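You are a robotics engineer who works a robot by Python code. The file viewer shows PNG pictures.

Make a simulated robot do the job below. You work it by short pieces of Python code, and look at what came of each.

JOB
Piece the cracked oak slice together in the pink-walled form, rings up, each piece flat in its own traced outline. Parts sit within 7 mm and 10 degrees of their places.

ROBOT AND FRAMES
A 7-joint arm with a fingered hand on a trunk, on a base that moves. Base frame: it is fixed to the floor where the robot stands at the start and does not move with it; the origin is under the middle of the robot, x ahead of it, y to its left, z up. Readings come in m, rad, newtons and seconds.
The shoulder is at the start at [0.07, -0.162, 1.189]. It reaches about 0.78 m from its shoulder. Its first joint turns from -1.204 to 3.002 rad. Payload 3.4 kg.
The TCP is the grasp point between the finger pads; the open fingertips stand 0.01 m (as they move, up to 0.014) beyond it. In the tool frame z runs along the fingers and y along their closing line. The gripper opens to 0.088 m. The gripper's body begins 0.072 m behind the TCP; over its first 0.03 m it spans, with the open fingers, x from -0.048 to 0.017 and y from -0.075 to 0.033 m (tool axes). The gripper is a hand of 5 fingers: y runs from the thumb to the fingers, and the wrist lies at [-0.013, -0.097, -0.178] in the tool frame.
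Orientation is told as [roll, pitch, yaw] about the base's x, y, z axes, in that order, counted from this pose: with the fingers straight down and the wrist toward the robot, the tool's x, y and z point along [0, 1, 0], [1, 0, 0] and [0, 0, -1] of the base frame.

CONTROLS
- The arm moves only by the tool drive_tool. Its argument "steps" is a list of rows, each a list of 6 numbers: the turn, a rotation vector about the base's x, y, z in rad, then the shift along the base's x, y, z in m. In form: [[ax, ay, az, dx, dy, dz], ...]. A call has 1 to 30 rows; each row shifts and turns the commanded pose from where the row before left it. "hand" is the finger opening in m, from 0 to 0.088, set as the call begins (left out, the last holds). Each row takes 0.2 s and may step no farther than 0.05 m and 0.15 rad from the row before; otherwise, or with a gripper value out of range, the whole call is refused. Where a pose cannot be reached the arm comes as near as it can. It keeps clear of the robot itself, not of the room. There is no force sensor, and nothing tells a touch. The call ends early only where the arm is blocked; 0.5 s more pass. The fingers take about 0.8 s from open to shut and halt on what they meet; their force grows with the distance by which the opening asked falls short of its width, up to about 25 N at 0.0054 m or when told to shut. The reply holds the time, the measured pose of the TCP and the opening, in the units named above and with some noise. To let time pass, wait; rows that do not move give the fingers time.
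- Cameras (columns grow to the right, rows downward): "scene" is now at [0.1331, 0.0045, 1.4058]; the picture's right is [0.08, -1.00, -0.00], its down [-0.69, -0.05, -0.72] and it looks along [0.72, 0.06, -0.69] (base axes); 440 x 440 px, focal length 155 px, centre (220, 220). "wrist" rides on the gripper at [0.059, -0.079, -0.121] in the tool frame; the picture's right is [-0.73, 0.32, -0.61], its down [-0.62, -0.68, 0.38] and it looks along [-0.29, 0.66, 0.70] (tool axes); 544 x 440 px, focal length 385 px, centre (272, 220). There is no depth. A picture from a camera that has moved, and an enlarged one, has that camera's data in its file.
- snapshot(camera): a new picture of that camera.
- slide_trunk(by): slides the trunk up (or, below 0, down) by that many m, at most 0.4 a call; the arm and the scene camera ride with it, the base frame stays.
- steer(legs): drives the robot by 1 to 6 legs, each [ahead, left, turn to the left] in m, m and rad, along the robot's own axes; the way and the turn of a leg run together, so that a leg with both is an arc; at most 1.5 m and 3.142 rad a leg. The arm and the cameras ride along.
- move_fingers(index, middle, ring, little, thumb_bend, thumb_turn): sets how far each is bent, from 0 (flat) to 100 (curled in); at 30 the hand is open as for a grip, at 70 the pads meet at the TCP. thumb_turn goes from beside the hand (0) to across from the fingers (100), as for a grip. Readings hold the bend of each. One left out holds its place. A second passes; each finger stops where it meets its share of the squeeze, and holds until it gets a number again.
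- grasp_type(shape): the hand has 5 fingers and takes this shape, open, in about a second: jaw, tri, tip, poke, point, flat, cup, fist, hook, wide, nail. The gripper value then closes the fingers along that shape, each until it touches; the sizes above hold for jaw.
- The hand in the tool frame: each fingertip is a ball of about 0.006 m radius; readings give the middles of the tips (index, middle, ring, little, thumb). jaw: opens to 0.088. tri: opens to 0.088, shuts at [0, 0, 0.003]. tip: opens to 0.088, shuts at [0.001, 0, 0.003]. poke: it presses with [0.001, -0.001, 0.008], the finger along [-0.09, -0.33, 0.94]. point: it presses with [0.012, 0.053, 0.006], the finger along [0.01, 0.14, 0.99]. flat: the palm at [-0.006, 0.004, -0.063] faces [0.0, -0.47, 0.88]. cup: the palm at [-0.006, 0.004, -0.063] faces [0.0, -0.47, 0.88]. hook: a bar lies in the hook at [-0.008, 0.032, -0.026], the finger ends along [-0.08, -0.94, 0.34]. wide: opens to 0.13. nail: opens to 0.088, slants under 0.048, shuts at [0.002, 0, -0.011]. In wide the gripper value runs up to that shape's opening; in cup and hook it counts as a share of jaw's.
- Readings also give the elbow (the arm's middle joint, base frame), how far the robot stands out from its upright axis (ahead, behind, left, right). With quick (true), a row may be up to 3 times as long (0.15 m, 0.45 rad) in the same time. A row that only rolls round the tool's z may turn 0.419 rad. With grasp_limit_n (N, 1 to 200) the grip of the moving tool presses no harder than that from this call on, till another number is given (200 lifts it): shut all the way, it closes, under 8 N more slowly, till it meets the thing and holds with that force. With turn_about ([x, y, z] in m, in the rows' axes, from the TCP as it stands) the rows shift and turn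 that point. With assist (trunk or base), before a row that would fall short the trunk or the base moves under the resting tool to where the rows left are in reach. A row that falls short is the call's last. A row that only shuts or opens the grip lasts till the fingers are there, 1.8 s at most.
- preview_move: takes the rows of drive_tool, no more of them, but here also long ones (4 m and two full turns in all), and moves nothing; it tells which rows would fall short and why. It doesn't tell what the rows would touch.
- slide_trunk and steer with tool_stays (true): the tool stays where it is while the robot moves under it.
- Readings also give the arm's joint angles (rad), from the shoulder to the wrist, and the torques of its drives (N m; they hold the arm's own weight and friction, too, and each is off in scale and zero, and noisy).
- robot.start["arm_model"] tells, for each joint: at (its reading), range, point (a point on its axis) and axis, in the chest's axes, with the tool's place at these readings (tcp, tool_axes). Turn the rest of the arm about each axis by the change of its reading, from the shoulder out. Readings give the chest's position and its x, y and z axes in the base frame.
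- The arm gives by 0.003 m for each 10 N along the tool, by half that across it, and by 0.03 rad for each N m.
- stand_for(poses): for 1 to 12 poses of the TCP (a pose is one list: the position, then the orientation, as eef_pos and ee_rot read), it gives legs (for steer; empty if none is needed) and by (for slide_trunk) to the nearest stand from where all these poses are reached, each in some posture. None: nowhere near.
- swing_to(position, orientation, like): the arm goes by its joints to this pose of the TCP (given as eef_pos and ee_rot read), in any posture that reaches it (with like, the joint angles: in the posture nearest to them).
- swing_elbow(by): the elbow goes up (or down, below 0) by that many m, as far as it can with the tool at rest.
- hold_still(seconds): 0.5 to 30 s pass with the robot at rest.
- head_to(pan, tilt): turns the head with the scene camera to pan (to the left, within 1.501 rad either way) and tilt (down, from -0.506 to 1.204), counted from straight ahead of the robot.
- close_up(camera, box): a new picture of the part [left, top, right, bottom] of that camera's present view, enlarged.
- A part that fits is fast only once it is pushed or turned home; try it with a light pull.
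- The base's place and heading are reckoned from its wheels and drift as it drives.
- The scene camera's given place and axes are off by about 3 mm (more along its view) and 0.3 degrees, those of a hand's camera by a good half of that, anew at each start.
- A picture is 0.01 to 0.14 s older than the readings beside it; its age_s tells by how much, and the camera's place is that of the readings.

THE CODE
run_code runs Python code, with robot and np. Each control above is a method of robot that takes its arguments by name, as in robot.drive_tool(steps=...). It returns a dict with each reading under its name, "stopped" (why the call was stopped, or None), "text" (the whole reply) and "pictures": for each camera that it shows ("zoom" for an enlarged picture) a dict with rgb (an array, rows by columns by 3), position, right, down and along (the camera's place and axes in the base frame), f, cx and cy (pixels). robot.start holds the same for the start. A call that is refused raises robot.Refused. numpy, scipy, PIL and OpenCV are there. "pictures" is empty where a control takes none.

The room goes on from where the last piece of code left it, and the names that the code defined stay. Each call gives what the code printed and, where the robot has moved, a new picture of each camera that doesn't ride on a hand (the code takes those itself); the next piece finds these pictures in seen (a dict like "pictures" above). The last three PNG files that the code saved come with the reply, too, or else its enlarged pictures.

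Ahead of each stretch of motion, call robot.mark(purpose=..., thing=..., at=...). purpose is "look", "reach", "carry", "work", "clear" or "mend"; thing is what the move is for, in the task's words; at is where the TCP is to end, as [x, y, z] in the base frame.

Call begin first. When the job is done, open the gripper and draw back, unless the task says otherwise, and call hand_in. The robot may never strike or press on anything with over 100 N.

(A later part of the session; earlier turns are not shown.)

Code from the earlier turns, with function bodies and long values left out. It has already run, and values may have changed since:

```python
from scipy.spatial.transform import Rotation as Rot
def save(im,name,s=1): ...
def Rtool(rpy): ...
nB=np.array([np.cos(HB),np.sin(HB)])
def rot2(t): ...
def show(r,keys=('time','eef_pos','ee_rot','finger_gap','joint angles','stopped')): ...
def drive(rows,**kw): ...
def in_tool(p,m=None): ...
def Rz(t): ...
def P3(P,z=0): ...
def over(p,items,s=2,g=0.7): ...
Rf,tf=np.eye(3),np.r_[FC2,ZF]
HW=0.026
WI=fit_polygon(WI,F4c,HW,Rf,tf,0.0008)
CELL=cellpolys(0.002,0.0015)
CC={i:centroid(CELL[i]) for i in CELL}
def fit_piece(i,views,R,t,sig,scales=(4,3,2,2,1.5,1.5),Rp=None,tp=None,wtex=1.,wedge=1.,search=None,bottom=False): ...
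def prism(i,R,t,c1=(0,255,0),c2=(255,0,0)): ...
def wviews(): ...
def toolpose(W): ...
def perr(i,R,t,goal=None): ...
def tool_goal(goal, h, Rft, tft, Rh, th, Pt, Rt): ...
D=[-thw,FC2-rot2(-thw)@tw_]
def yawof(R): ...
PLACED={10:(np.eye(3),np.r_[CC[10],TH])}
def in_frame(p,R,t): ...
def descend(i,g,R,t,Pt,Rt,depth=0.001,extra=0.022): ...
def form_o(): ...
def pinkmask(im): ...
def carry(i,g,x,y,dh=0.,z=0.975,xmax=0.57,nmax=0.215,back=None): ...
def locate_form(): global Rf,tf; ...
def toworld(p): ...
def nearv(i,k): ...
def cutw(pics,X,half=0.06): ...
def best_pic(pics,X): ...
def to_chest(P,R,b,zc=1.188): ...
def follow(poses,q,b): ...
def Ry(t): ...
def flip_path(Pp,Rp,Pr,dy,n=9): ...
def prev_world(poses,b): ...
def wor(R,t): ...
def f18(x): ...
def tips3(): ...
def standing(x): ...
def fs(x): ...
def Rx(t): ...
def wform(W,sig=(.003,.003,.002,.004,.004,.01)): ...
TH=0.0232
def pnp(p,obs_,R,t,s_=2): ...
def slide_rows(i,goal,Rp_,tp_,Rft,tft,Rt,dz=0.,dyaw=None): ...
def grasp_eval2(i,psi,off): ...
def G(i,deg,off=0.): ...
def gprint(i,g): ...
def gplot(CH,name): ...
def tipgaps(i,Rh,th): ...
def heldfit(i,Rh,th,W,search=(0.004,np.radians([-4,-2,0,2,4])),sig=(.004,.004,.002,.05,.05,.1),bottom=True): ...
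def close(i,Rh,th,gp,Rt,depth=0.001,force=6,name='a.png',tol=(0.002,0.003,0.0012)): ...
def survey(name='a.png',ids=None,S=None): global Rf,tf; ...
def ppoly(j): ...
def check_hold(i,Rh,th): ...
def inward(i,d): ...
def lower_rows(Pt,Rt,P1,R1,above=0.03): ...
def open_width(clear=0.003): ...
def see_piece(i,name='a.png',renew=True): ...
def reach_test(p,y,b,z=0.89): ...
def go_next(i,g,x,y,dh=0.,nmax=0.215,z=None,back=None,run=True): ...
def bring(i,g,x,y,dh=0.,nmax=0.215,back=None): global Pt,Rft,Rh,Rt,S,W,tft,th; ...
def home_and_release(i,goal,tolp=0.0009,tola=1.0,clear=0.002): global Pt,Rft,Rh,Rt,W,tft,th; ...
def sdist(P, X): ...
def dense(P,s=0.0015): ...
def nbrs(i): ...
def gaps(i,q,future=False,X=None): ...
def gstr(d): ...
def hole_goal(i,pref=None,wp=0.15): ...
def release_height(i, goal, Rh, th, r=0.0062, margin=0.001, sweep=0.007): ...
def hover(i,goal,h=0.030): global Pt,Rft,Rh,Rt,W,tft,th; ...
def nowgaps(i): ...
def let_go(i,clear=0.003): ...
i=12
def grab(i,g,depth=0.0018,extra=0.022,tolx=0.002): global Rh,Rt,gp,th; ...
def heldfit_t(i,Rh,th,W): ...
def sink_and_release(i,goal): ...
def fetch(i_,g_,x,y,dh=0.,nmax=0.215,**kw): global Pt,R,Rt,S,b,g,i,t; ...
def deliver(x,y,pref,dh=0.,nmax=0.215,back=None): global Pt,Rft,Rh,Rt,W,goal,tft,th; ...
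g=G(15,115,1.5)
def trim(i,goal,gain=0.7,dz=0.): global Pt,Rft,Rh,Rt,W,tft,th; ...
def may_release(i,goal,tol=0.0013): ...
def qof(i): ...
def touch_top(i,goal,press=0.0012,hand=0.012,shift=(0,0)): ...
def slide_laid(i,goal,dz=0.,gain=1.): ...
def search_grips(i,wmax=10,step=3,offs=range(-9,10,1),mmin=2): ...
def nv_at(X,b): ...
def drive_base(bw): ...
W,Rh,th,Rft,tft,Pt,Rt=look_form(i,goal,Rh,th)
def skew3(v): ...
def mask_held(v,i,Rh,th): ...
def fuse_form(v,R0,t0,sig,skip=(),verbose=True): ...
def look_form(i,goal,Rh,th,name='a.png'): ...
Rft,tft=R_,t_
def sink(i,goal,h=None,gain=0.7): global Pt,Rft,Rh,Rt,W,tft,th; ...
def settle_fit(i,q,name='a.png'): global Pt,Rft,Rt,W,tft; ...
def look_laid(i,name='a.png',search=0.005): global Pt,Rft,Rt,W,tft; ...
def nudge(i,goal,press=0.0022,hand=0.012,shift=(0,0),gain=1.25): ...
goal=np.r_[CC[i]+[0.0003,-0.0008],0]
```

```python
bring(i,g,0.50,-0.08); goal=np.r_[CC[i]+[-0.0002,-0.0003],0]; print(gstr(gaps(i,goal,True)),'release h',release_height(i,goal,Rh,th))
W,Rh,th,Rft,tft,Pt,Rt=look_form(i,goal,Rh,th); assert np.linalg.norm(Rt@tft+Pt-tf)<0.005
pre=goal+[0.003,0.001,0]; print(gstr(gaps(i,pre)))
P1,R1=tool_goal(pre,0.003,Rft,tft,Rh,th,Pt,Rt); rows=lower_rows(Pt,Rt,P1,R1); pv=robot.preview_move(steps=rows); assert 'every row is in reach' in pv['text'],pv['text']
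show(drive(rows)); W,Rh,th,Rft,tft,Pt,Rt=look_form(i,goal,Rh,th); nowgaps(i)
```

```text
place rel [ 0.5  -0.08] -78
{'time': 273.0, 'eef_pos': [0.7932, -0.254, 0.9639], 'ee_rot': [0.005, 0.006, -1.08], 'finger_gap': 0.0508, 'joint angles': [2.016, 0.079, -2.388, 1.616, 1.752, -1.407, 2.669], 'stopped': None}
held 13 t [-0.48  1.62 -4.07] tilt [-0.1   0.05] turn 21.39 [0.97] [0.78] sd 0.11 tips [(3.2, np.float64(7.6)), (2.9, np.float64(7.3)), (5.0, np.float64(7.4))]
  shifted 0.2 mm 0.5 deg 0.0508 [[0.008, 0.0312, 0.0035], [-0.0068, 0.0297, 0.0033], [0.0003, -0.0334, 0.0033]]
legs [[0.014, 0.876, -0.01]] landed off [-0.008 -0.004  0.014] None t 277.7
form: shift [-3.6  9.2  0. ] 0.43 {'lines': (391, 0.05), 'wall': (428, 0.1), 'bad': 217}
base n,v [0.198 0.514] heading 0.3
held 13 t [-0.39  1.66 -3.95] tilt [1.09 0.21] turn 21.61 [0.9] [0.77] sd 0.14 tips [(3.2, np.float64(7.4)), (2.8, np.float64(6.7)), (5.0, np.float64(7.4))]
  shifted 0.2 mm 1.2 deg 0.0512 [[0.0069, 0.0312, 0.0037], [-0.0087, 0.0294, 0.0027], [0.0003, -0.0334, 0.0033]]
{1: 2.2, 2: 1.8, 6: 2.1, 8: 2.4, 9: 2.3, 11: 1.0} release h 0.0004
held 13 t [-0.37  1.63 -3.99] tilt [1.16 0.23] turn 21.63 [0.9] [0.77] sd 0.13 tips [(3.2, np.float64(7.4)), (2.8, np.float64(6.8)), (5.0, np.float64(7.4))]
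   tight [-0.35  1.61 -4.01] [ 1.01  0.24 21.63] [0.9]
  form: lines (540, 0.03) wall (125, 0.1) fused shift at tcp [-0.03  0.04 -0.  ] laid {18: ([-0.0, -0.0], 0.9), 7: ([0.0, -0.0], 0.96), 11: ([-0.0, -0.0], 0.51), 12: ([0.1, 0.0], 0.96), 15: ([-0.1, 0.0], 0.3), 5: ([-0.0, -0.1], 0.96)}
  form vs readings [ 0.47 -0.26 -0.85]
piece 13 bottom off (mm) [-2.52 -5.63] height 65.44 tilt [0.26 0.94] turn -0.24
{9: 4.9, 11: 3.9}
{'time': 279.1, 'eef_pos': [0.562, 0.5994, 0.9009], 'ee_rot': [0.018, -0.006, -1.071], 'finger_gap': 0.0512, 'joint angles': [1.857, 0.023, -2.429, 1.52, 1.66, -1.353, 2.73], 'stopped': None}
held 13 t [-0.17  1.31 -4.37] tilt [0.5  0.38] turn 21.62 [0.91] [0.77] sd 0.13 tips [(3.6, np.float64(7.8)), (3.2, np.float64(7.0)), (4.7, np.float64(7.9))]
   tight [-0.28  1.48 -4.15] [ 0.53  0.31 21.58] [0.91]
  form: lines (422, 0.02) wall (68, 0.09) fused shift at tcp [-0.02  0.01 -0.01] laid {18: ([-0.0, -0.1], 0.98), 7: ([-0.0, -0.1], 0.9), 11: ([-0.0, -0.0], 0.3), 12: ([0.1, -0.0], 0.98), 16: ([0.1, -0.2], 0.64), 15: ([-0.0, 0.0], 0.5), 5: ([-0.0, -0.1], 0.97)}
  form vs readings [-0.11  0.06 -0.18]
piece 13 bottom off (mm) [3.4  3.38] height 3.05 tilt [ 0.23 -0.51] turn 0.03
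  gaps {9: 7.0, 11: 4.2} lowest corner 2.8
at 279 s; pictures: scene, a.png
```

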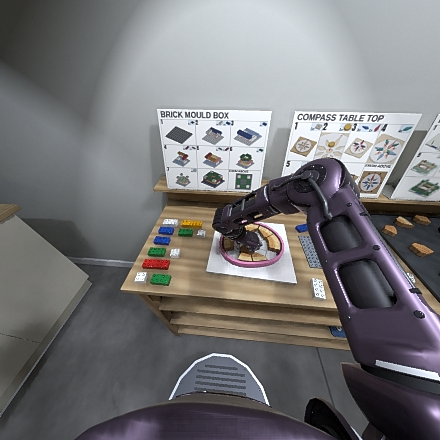

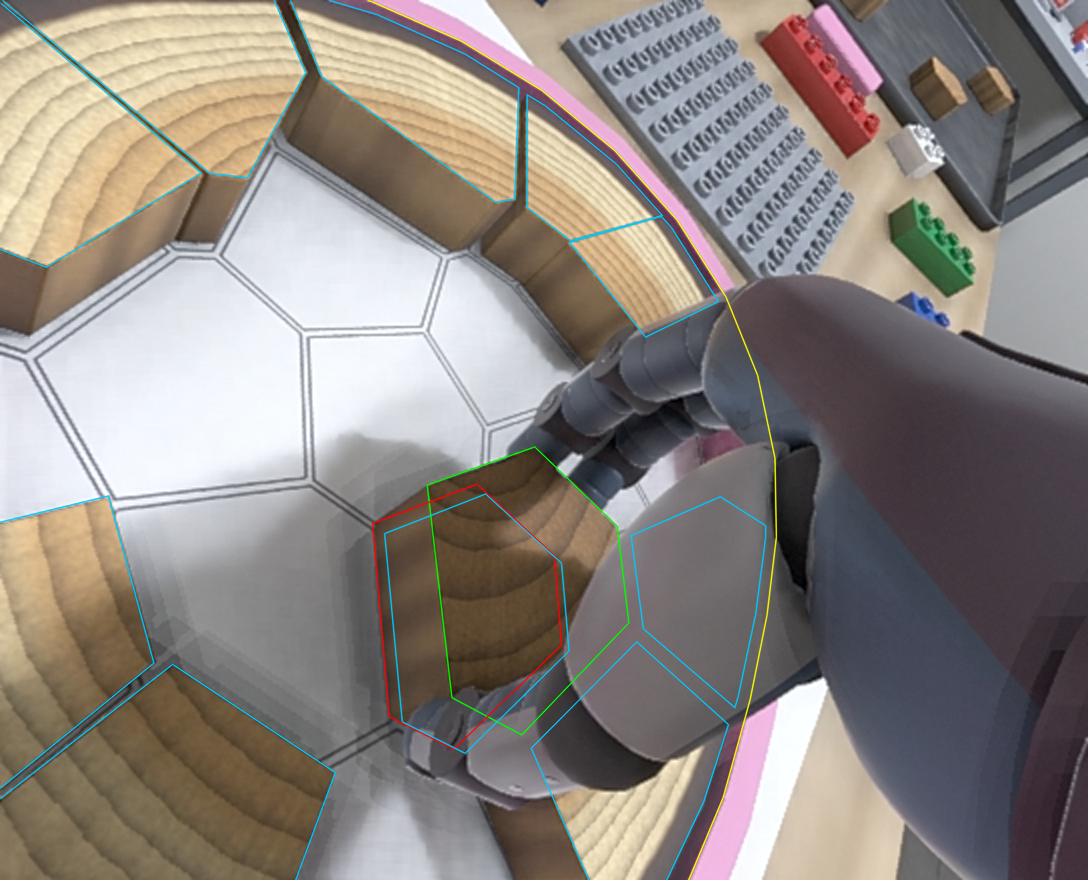

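```python
goal=np.r_[CC[i]+[-0.0005,-0.0004],0]
print(home_and_release(i,goal,tolp=0.001)); print(gstr(gaps(i,qof(i),True)))
```

```text
held 13 t [-0.24  1.45 -4.19] tilt [0.69 0.33] turn 21.61 [0.91] [0.77] sd 0.13 tips [(3.5, np.float64(7.6)), (3.0, np.float64(6.8)), (4.8, np.float64(7.7))]
   tight [-0.27  1.48 -4.16] [ 0.56  0.36 21.56] [0.91]
  form: lines (494, 0.03) wall (70, 0.07) fused shift at tcp [-0.02  0.   -0.03] laid {18: ([-0.0, -0.1], 0.76), 7: ([0.0, -0.1], 0.96), 12: ([0.2, -0.0], 0.98), 16: ([0.1, -0.2], 0.4), 15: ([-0.1, 0.0], 0.44), 5: ([-0.0, -0.1], 0.96)}
  form vs readings [-0.17 -0.24 -0.54]
piece 13 bottom off (mm) [-1.11 -1.79] height 1.09 tilt [ 0.31 -0.45] turn 0.08
held 13 t [-0.26  1.46 -4.2 ] tilt [0.72 0.39] turn 21.6 [0.91] [0.77] sd 0.13 tips [(3.5, np.float64(7.6)), (3.0, np.float64(6.8)), (4.8, np.float64(7.7))]
   tight [-0.29  1.49 -4.18] [ 0.55  0.43 21.54] [0.91]
  form: lines (500, 0.04) wall (67, 0.07) fused shift at tcp [-0.01  0.02 -0.01] laid {18: ([-0.0, -0.1], 0.77), 7: ([0.0, -0.1], 0.96), 12: ([0.2, -0.0], 0.98), 16: ([0.1, -0.2], 0.48), 15: ([-0.1, -0.1], 0.48), 5: ([0.0, -0.1], 0.96)}
  form vs readings [-0.33 -0.02 -0.52]
piece 13 bottom off (mm) [-0.45  0.62] height 0.57 tilt [ 0.36 -0.43] turn 0.07
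held 13 t [-0.14  1.5  -3.44] tilt [1.17 0.38] turn 21.53 [0.91] [0.8] sd 0.12 tips [(7.3, np.float64(7.1)), (9.7, np.float64(7.8)), (8.6, np.float64(6.6))]
   tight [-0.09  1.41 -3.62] [ 1.01  0.57 21.46] [0.92]
  form: lines (461, 0.04) wall (70, 0.07) fused shift at tcp [-0.01  0.02 -0.01] laid {18: ([-0.0, -0.1], 0.76), 7: ([0.0, -0.1], 0.96), 12: ([0.2, -0.0], 0.98), 16: ([0.1, -0.2], 0.48), 15: ([-0.1, -0.1], 0.49), 5: ([-0.0, -0.1], 0.96)}
  form vs readings [-0.34 -0.01 -0.55]
piece 13 bottom off (mm) [-0.65  0.68] height 0.08 tilt [0.33 0.05] turn 0.16
True
{1: 1.3, 2: 2.4, 6: 3.1, 8: 2.4, 9: 2.0, 11: 0.0}
at 282 s; pictures: scene, a.png
```

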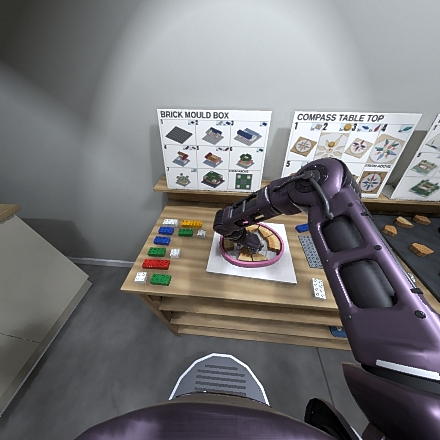

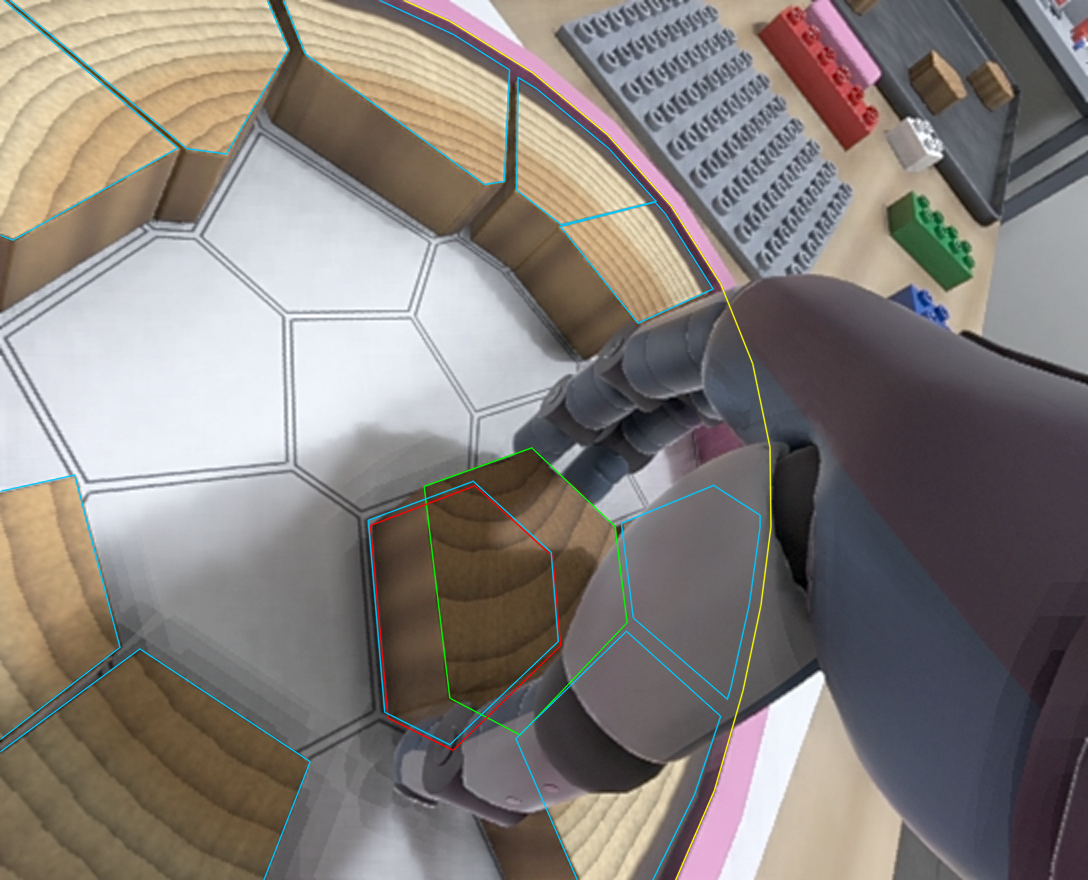

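```python
for a,o in((51,0),(54,0),(48,0),(-15,0)): gprint(6,G(6,a,o))
fetch(6,G(6,51,0),0.62,-0.2)
```

```text
6 place   51 pick  -14 wedge  5.7 margin  6 off   0 w 44 skew -1.2 wall  62 [5. 5. 6.]
 6 place   54 pick  -11 wedge  5.7 margin  5 off   0 w 45 skew -0.5 wall  62 [2. 2. 9.]
 6 place   48 pick  -17 wedge  5.7 margin  7 off   0 w 45 skew -1.9 wall  61 [8. 8. 3.]
 6 place  -15 pick  -80 wedge  3.6 margin 12 off   0 w 44 skew  0.8 wall  62 [-4. -4. -4.]
 6 place   51 pick  -14 wedge  5.7 margin  6 off   0 w 44 skew -1.2 wall  62 [5. 5. 6.]
pick rel [ 0.62 -0.2 ] -23
{'time': 284.2, 'eef_pos': [0.6766, 0.4908, 0.9884], 'ee_rot': [0.0, 0.0, -0.111], 'finger_gap': 0.0611, 'joint angles': [1.95, 0.702, -2.218, 1.691, 1.114, -1.051, 1.578], 'stopped': None}
form (583, 0.06) (623, 0.09)
10 off   1.5   1.1 turn  -0.6  moved -0.0  0.1 [0.99] [0.96] 
18 off   1.8  -1.1 turn   0.2  moved  0.1 -0.0 [0.96] [1.0] 
 9 off  -0.3  -1.0 turn   0.2  moved -0.1 -0.4 [0.97] [0.91] 
 7 off  -0.5  -1.0 turn   0.0  moved  0.0 -0.1 [0.97] [0.97] 
11 off  -0.4   1.8 turn  -0.9  moved -0.7 -0.1 [0.98] [1.0] 
12 off  -2.3  -2.5 turn  -0.2  moved  0.1 -0.0 [0.98] [0.98] 
16 off   2.5  -1.7 turn  -0.5  moved  0.0 -0.0 [0.97] [0.98] 
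15 off   2.5   0.5 turn  -2.7  moved  0.0  0.1 [0.99] [0.99] 
 5 off   0.0  -2.7 turn  -1.5  moved  0.0 -0.1 [0.97] [0.98] 
13 off  -1.1   0.1 turn   0.2  moved  0.0  0.0 [0.98] [0.99] 
legs [[0.014, -0.87, -0.006]] landed off [ 0.01  -0.009  0.004] None t 289.2
tray: seen [0, 1, 2, 3, 4, 6, 8, 14, 17] resid [0.1 0.  0.1 0.1 0.  0.  0.1 0.1 0.1] drift change [0.8 7. ] 0.35
base n,v [ 0.217 -0.371] heading -0.2
seen 6 [-0.3 -0.  -0. ] [0.88] [1.0]
  edges [ 0.13 -0.02 -0.23] [(95, -0.03), (42, 0.18)]
  texture renewed
[ 0.024  0.037 -0.1  ] [ 0.6186 -0.1849]
at 289 s; pictures: scene, b.png, a.png
```

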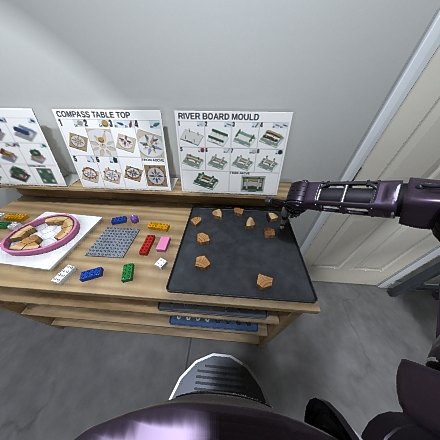

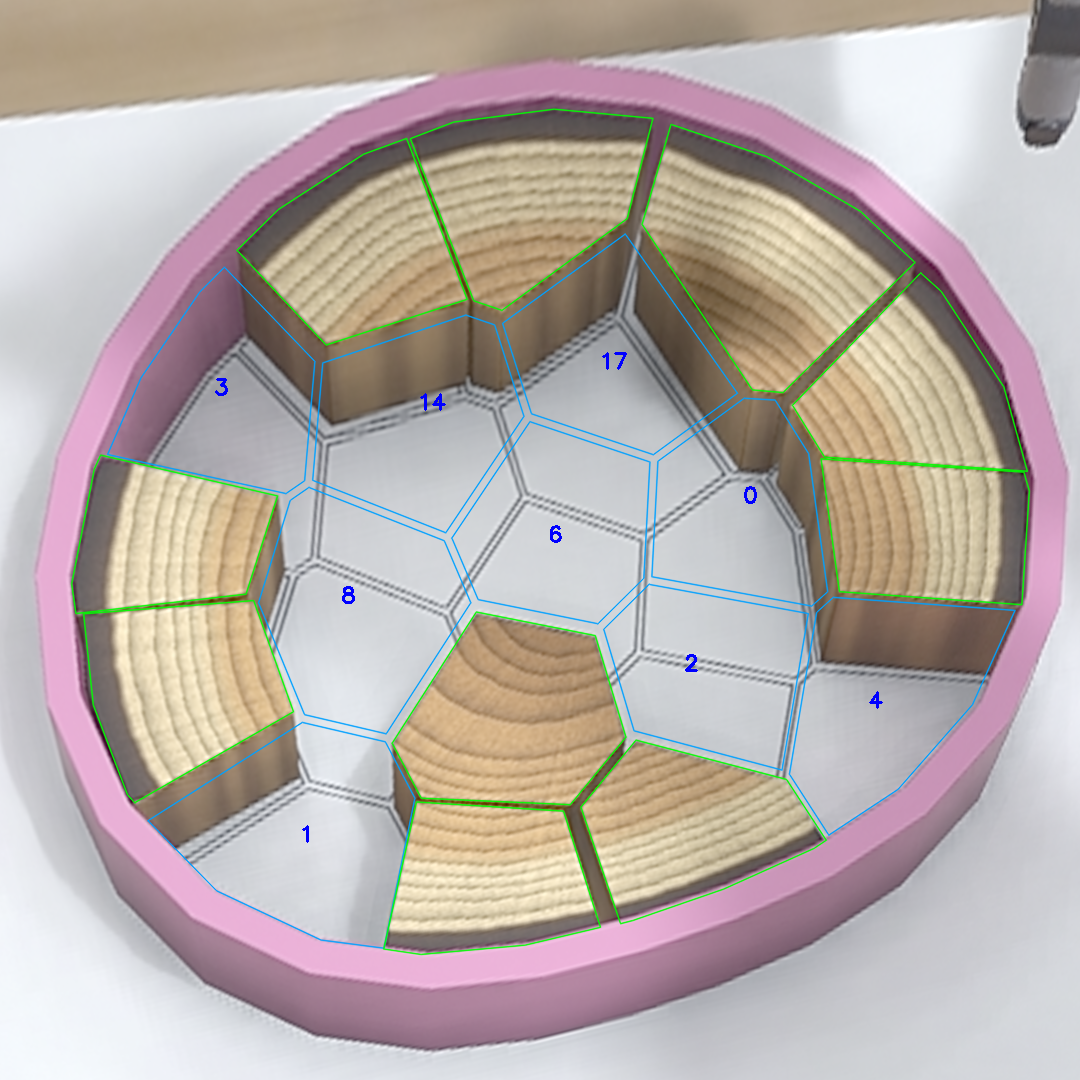

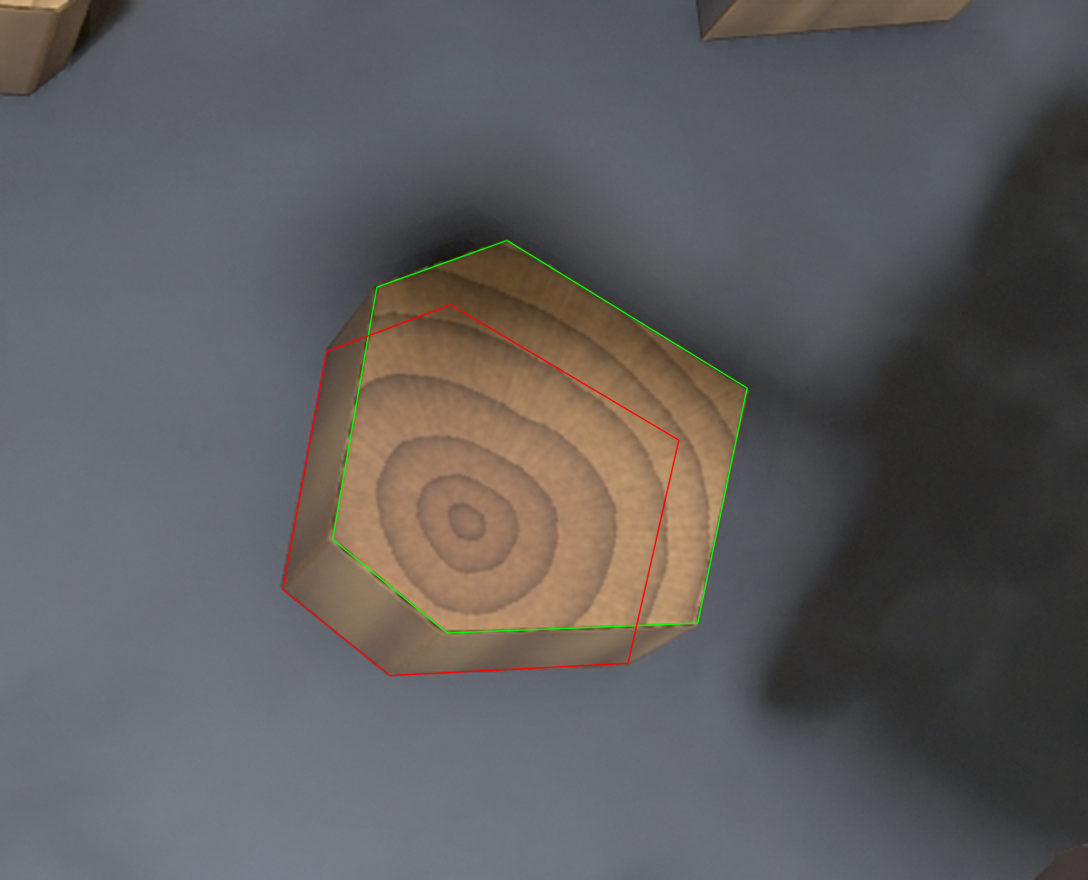

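```python
grab(i,g,depth=0.004,extra=0.02)
```

```text
{'time': 291.4, 'eef_pos': [0.9695, -0.3169, 0.884], 'ee_rot': [0.0, 0.0, -0.117], 'finger_gap': 0.0682, 'joint angles': [1.627, 0.541, -2.149, 1.405, 0.956, -0.946, 1.651], 'stopped': None}
grip point in tool [-0.46 -1.71 -3.4 ] {'ncc': [0.95], 'vis': [0.81], 'edge': [(53, -0.02), (27, 0.03)], 'sd': array([0.08, 0.04, 0.12, 0.13, 0.1 , 0.12])}
293.0 0.0427 [[0.0067, 0.0229, 0.0046], [-0.007, 0.0256, 0.0033], [-0.0003, -0.0322, 0.0033]]
held 6 t [-0.59 -1.41 -3.19] tilt [0.63 0.08] turn 141.15 [0.92] [0.78] sd 0.16 tips [(4.1, np.float64(7.7)), (5.6, np.float64(6.5)), (6.7, np.float64(6.5))]
293.7 0.0379 [[0.0089, 0.0222, 0.0036], [-0.0085, 0.0246, 0.0021], [0.0001, -0.0294, 0.0038]]
held 6 t [-0.97 -0.47 -3.43] tilt [0.12 0.12] turn 140.56 [0.92] [0.77] sd 0.16 tips [(2.8, np.float64(7.0)), (3.5, np.float64(5.5)), (4.9, np.float64(7.3))]
at 294 s; pictures: scene, a.png
```

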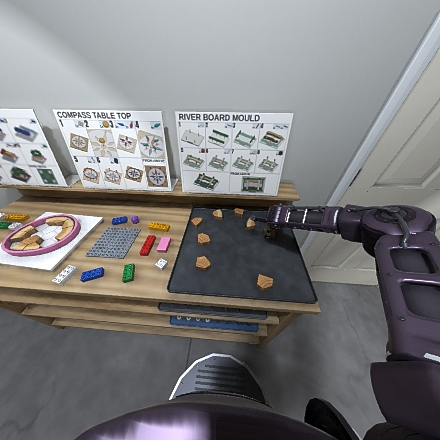

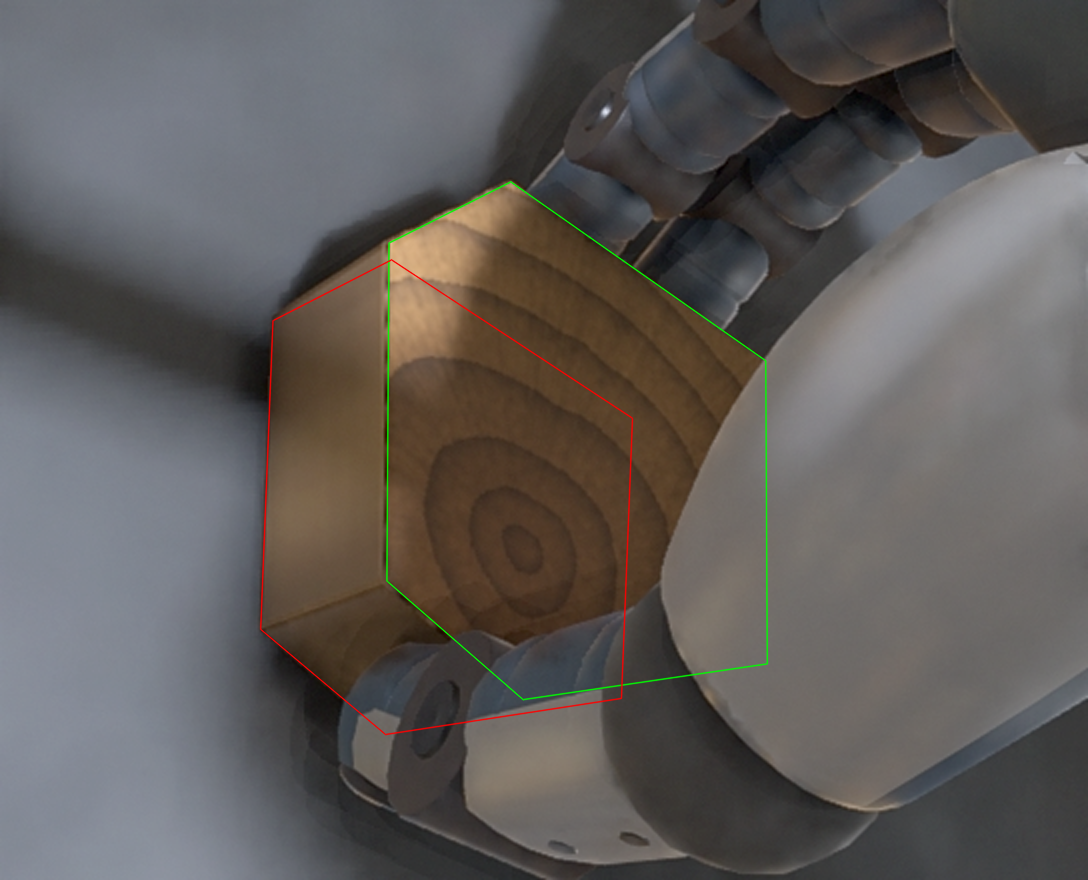

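```python
bring(i,g,0.55,-0.08,back=-0.012*(rot2(D[0])@nB)); goal=np.r_[CC[i],0]; print(gstr(gaps(i,goal,True)),'release h',release_height(i,goal,Rh,th))
W,Rh,th,Rft,tft,Pt,Rt=look_form(i,goal,Rh,th); assert np.linalg.norm(Rt@tft+Pt-tf)<0.005
pre=goal+[0.0005,0.0,0]
P1,R1=tool_goal(pre,0.003,Rft,tft,Rh,th,Pt,Rt); rows=lower_rows(Pt,Rt,P1,R1); pv=robot.preview_move(steps=rows); assert 'every row is in reach' in pv['text'],pv['text']
show(drive(rows)); W,Rh,th,Rft,tft,Pt,Rt=look_form(i,goal,Rh,th); nowgaps(i)
```

```text
place rel [ 0.55 -0.08] 42
{'time': 296.8, 'eef_pos': [0.8732, -0.2377, 0.9637], 'ee_rot': [-0.002, -0.005, 1.022], 'finger_gap': 0.0377, 'joint angles': [1.824, 0.672, -2.107, 1.712, 1.463, -0.555, 0.403], 'stopped': None}
held 6 t [-1.28 -0.61 -3.14] tilt [ 0.22 -0.08] turn 140.93 [0.95] [0.76] sd 0.14 tips [(2.8, np.float64(7.5)), (2.9, np.float64(6.5)), (5.5, np.float64(6.0))]
  shifted 0.4 mm 0.4 deg 0.0377 [[0.0074, 0.0222, 0.0044], [-0.0071, 0.0236, 0.0033], [-0.0001, -0.0301, 0.0029]]
legs [[-0.021, 0.87, 0.003]] landed off [ 0.007  0.001 -0.003] None t 301.3
form: shift [4.  2.9 0. ] 0.34 {'lines': (522, 0.06), 'wall': (567, 0.09), 'bad': 124}
base n,v [0.2 0.5] heading -0.5
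held 6 t [-1.16 -0.91 -3.55] tilt [0.07 0.18] turn 140.77 [0.95] [0.73] sd 0.14 tips [(3.1, np.float64(7.9)), (3.1, np.float64(6.8)), (5.2, np.float64(6.5))]
  shifted 0.5 mm 0.3 deg 0.0377 [[0.0074, 0.0222, 0.0044], [-0.0071, 0.0236, 0.0033], [-0.0001, -0.0301, 0.0029]]
{0: 2.0, 2: 2.0, 8: 2.0, 13: 3.0, 14: 2.0, 17: 2.0} release h 0.0004
held 6 t [-0.91 -1.09 -3.82] tilt [0.88 0.18] turn 141.2 [0.91] [0.72] sd 0.16 tips [(3.2, np.float64(8.0)), (3.4, np.float64(7.1)), (4.9, np.float64(6.8))]
   tight [-1.11 -0.92 -3.59] [  0.14   0.14 140.76] [0.94]
  form: lines (374, 0.03) wall (157, 0.1) fused shift at tcp [-0.02  0.    0.15] laid {10: ([-0.0, -0.0], 0.94), 9: ([0.0, 0.0], 0.33), 15: ([-0.1, -0.0], 0.98), 5: ([-0.0, 0.0], 0.41), 13: ([-0.0, -0.0], 1.0)}
  form vs readings [ 0.19  0.39 -0.24]
piece 6 bottom off (mm) [ 4.08 -6.47] height 65.81 tilt [-0.07 -0.2 ] turn -0.05
{'time': 303.4, 'eef_pos': [0.6091, 0.5988, 0.9016], 'ee_rot': [-0.001, -0.004, 1.019], 'finger_gap': 0.0377, 'joint angles': [1.674, 0.628, -2.114, 1.66, 1.26, -0.478, 0.532], 'stopped': None}
held 6 t [-1.06 -1.05 -3.8 ] tilt [0.09 0.32] turn 140.67 [0.94] [0.71] sd 0.2 tips [(3.3, np.float64(8.1)), (3.3, np.float64(7.0)), (5.0, np.float64(6.9))]
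   tight [-1.16 -0.91 -3.59] [  0.13   0.19 140.69] [0.94]
  form: lines (262, 0.05) wall (96, 0.1) fused shift at tcp [-0.1  -0.    0.13] laid {10: ([-0.0, 0.0], 0.94), 9: ([0.1, -0.2], 0.37), 11: ([0.0, -0.0], 0.41), 15: ([-0.0, 0.0], 0.98), 5: ([0.0, -0.0], 0.73), 13: ([-0.0, -0.0], 0.91)}
  form vs readings [-0.41  0.22  0.11]
piece 6 bottom off (mm) [1.49 0.19] height 3.12 tilt [-0.08 -0.14] turn 0.0
  gaps {13: 4.5} lowest corner 3.1
at 303 s; pictures: scene, a.png
```

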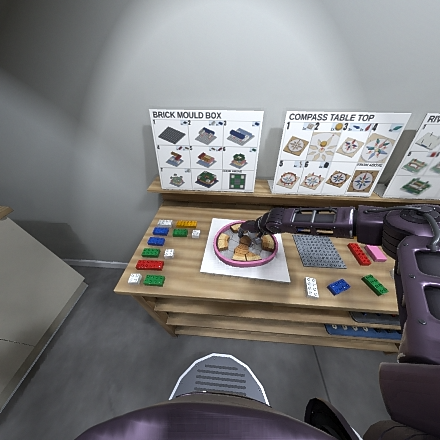

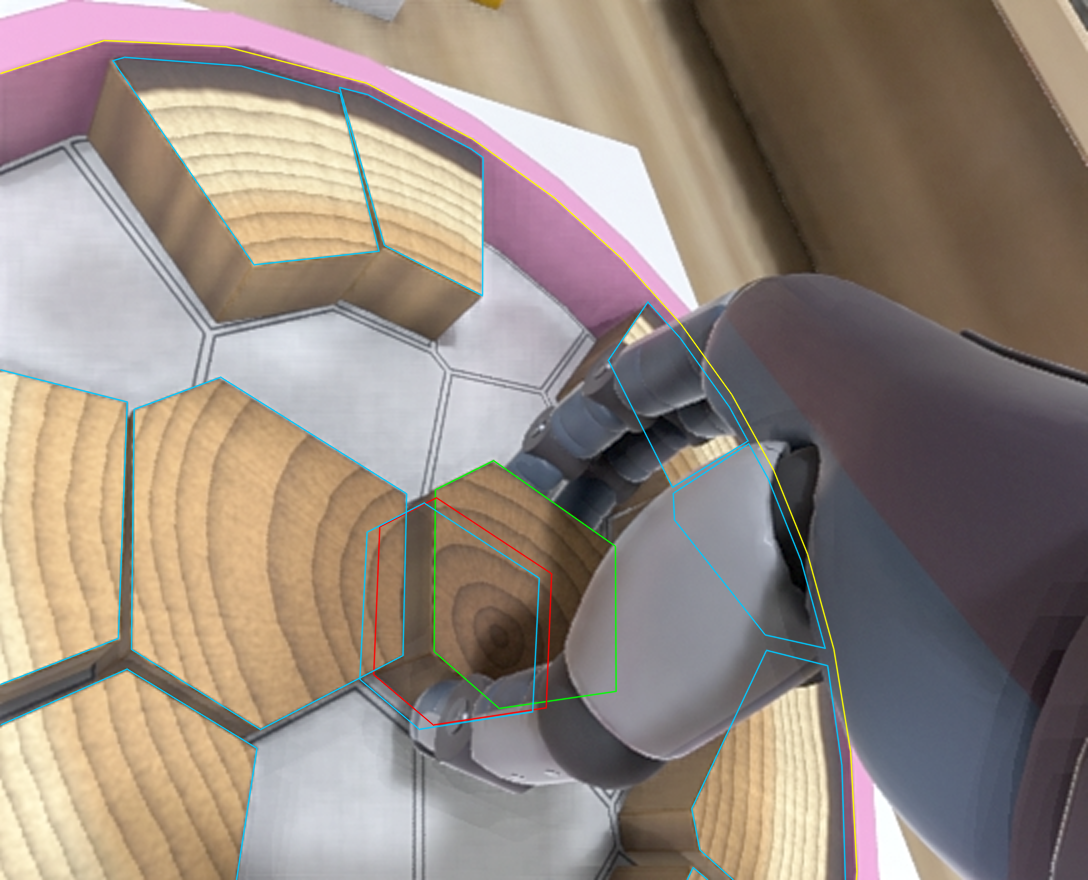

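```python
goal=np.r_[CC[i]+[0.0003,0],0]
print(home_and_release(i,goal,tolp=0.0011)); print(gstr(gaps(i,qof(i),True)))
```

```text
held 6 t [-0.91 -1.3  -4.16] tilt [0.11 0.55] turn 140.7 [0.94] [0.72] sd 0.22 tips [(3.5, np.float64(8.3)), (3.5, np.float64(7.2)), (4.7, np.float64(7.3))]
   tight [-1.18 -0.89 -3.56] [  0.16   0.19 140.7 ] [0.94]
  form: lines (248, 0.04) wall (82, 0.12) fused shift at tcp [-0.1   0.04  0.12] laid {10: ([-0.0, 0.1], 0.94), 9: ([0.1, -0.2], 0.41), 11: ([-0.0, -0.1], 0.49), 15: ([-0.0, 0.1], 0.98), 5: ([-0.0, -0.0], 0.75), 13: ([-0.0, -0.1], 0.86)}
  form vs readings [-1.05  0.49  0.31]
piece 6 bottom off (mm) [-1.   -0.35] height 1.42 tilt [-0.05 -0.13] turn -0.02
held 6 t [-1.07 -1.64 -2.59] tilt [-0.21  1.02] turn 140.26 [0.93] [0.7] sd 0.19 tips [(15.0, np.float64(5.6)), (12.2, np.float64(4.2)), (8.4, np.float64(5.8))]
   tight [-1.04 -1.71 -2.71] [ -0.11   1.03 140.31] [0.93]
  form: lines (240, 0.05) wall (95, 0.12) fused shift at tcp [-0.1   0.02  0.12] laid {10: ([-0.0, 0.1], 0.94), 9: ([0.1, -0.2], 0.41), 11: ([-0.0, -0.0], 0.49), 15: ([-0.0, 0.1], 0.99), 5: ([0.0, -0.0], 0.76), 13: ([-0.0, -0.1], 0.85)}
  form vs readings [-1.03  0.5   0.28]
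piece 6 bottom off (mm) [-1.96 -1.12] height 0.65 tilt [-0.55  0.61] turn 0.39
True
{0: 1.0, 2: 0.3, 8: 2.2, 13: 1.8, 14: 3.4, 17: 3.0}
at 306 s; pictures: scene, a.png
```

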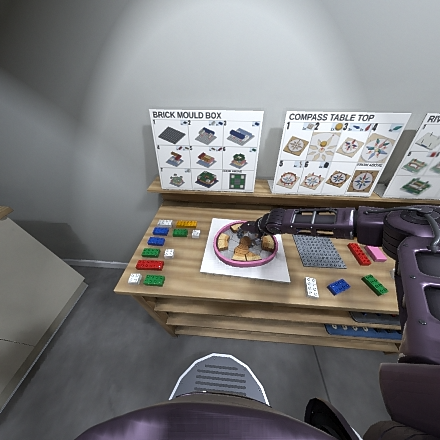

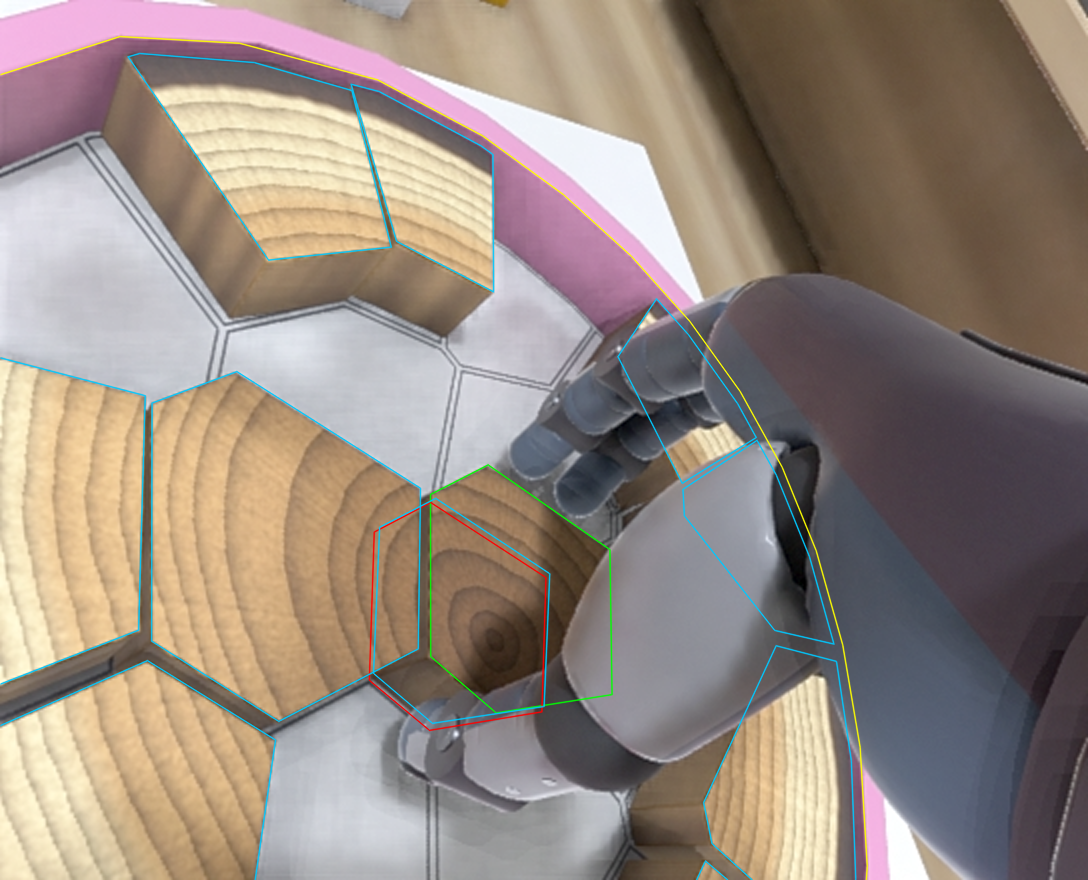

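```python
fetch(17,G(17,36,0),0.45,-0.24)
```

```text
17 place   36 pick   83 wedge  0.1 margin  9 off   0 w 48 skew -0.0 wall  22 [ 0.  0. -0.]
pick rel [ 0.45 -0.24] 74
{'time': 307.9, 'eef_pos': [0.5815, 0.3899, 0.9858], 'ee_rot': [0.001, -0.005, 1.581], 'finger_gap': 0.0547, 'joint angles': [1.73, 1.22, -1.859, 1.663, 2.169, -1.042, -1.051], 'stopped': None}
form (495, 0.07) (582, 0.09)
10 off   1.5   1.2 turn  -0.6  moved -0.0  0.0 [0.99] [0.95] 
18 off   1.8  -1.1 turn   0.2  moved -0.0  0.0 [0.95] [1.0] 
 9 off  -0.3  -1.0 turn   0.2  moved  0.0  0.0 [0.97] [0.9] 
 7 off  -0.5  -1.0 turn   0.0  moved  0.0  0.0 [0.97] [0.97] 
11 off  -0.3   1.8 turn  -0.9  moved  0.0  0.0 [0.98] [1.0] 
12 off  -2.2  -2.5 turn  -0.2  moved  0.0  0.0 [0.98] [0.98] 
16 off   2.5  -1.7 turn  -0.6  moved -0.0 -0.0 [0.97] [0.98] 
15 off   2.5   0.6 turn  -2.7  moved -0.0  0.0 [0.99] [0.99] 
 5 off   0.0  -2.7 turn  -1.5  moved  0.0  0.0 [0.98] [0.98] 
13 off  -1.1   0.2 turn   0.2  moved  0.0  0.0 [0.98] [1.0] 
 6 off  -1.0  -0.6 turn   0.4  moved  0.4  0.3 [0.97] [0.99] 
legs [[-0.044, -0.765, 0.009]] landed off [-0.009 -0.011 -0.019] None t 312.7
tray: seen [0, 1, 2, 3, 4, 8, 14, 17] resid [0.1 0.  0.1 0.1 0.  0.  0.  0.1] drift change [-4. -3.] 0.43
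base n,v [ 0.146 -0.267] heading -1.5
seen 17 [-0.  -0.5 -0. ] [0.99] [1.0]
  edges [-0.   -0.03  0.02] [(100, -0.04), (35, 0.1)]
  texture renewed
[-0.01   0.04  -0.099] [ 0.4637 -0.2261]
at 313 s; pictures: scene, b.png, a.png
```

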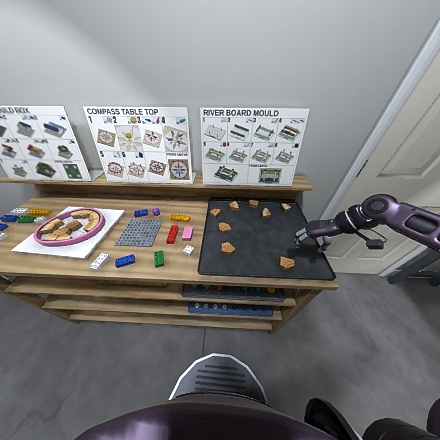

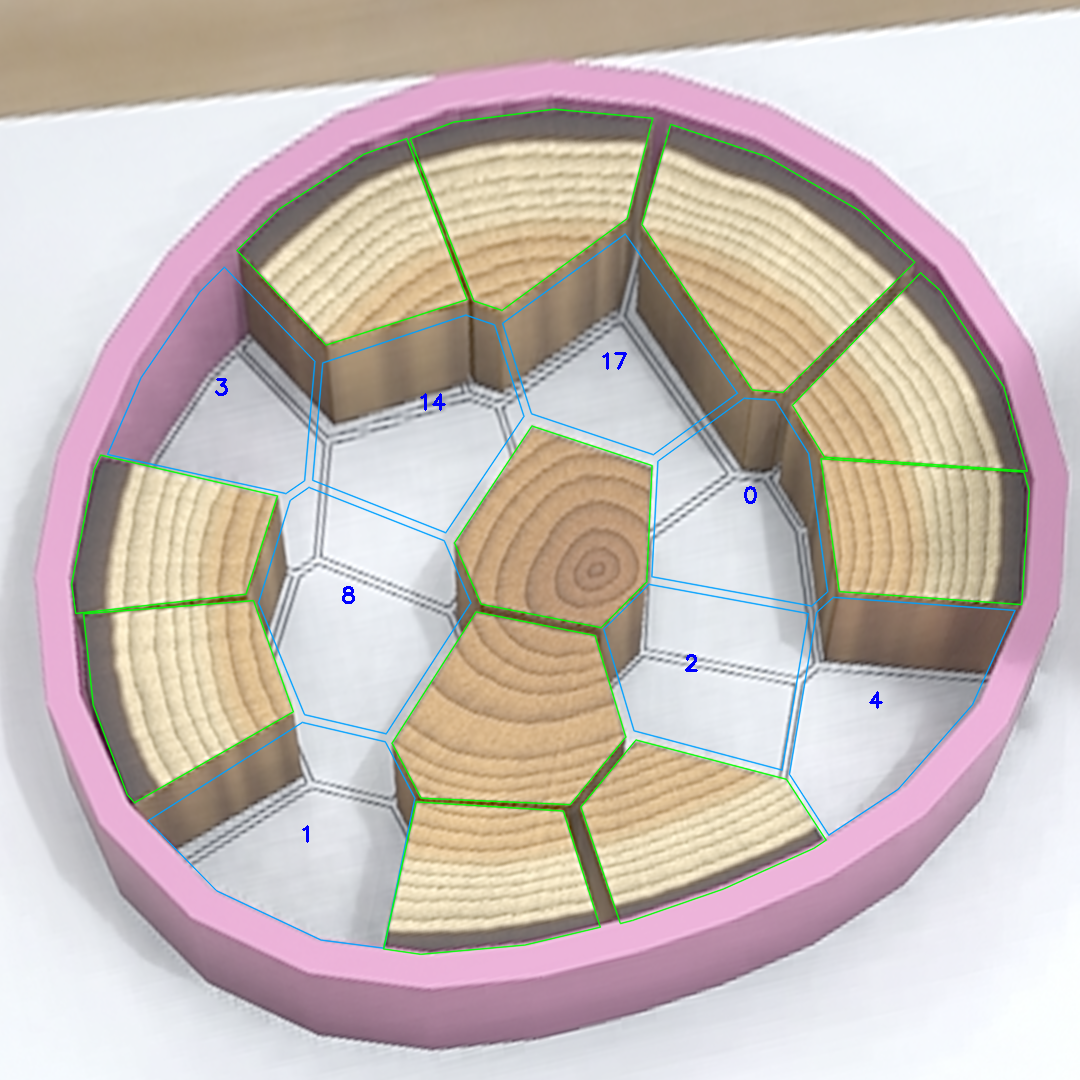

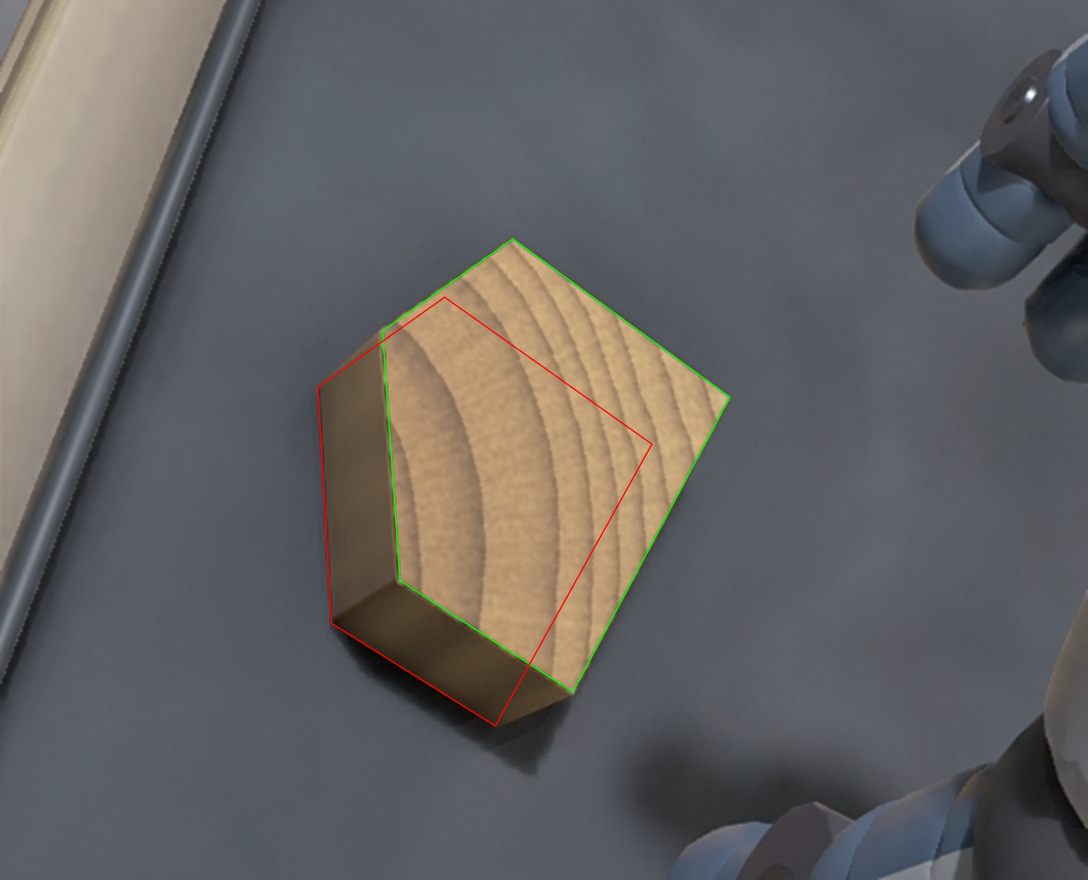

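```python
grab(i,g,depth=0.0015,extra=0.02)
```

```text
{'time': 314.3, 'eef_pos': [0.7408, -0.3363, 0.8856], 'ee_rot': [0.0, -0.004, 1.6], 'finger_gap': 0.0697, 'joint angles': [1.511, 1.094, -1.923, 1.635, 2.154, -0.777, -1.143], 'stopped': None}
grip point in tool [ 0.75  1.16 -2.18] {'ncc': [0.94], 'vis': [0.87], 'edge': [(62, -0.02), (26, -0.11)], 'sd': array([0.11, 0.03, 0.14, 0.13, 0.09, 0.1 ])}
315.9 0.0478 [[0.0077, 0.0259, 0.0043], [-0.0072, 0.0298, 0.0034], [0.0003, -0.0327, 0.0031]]
held 17 t [ 0.55 -0.22 -1.54] tilt [0.28 0.  ] turn 126.62 [0.92] [0.85] sd 0.15 tips [(3.1, np.float64(5.8)), (7.1, np.float64(5.0)), (6.8, np.float64(4.6))]
316.6 0.0427 [[0.0063, 0.0255, 0.0031], [-0.0067, 0.0263, 0.0032], [0.0, -0.0316, 0.0015]]
held 17 t [ 0.39  0.47 -1.97] tilt [-0.29 -0.15] turn 126.29 [0.92] [0.84] sd 0.15 tips [(2.0, np.float64(5.2)), (2.9, np.float64(5.2)), (6.3, np.float64(3.4))]
317.2 0.0426 [[0.0063, 0.0255, 0.0031], [-0.0067, 0.0263, 0.0032], [0.0, -0.0316, 0.0015]]
held 17 t [ 0.39  0.38 -2.01] tilt [-0.3 -0.1] turn 126.28 [0.92] [0.84] sd 0.14 tips [(2.1, np.float64(5.2)), (2.9, np.float64(5.2)), (6.3, np.float64(3.5))]
NOT ALL TIPS TOUCH
at 318 s; pictures: scene, a.png
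```

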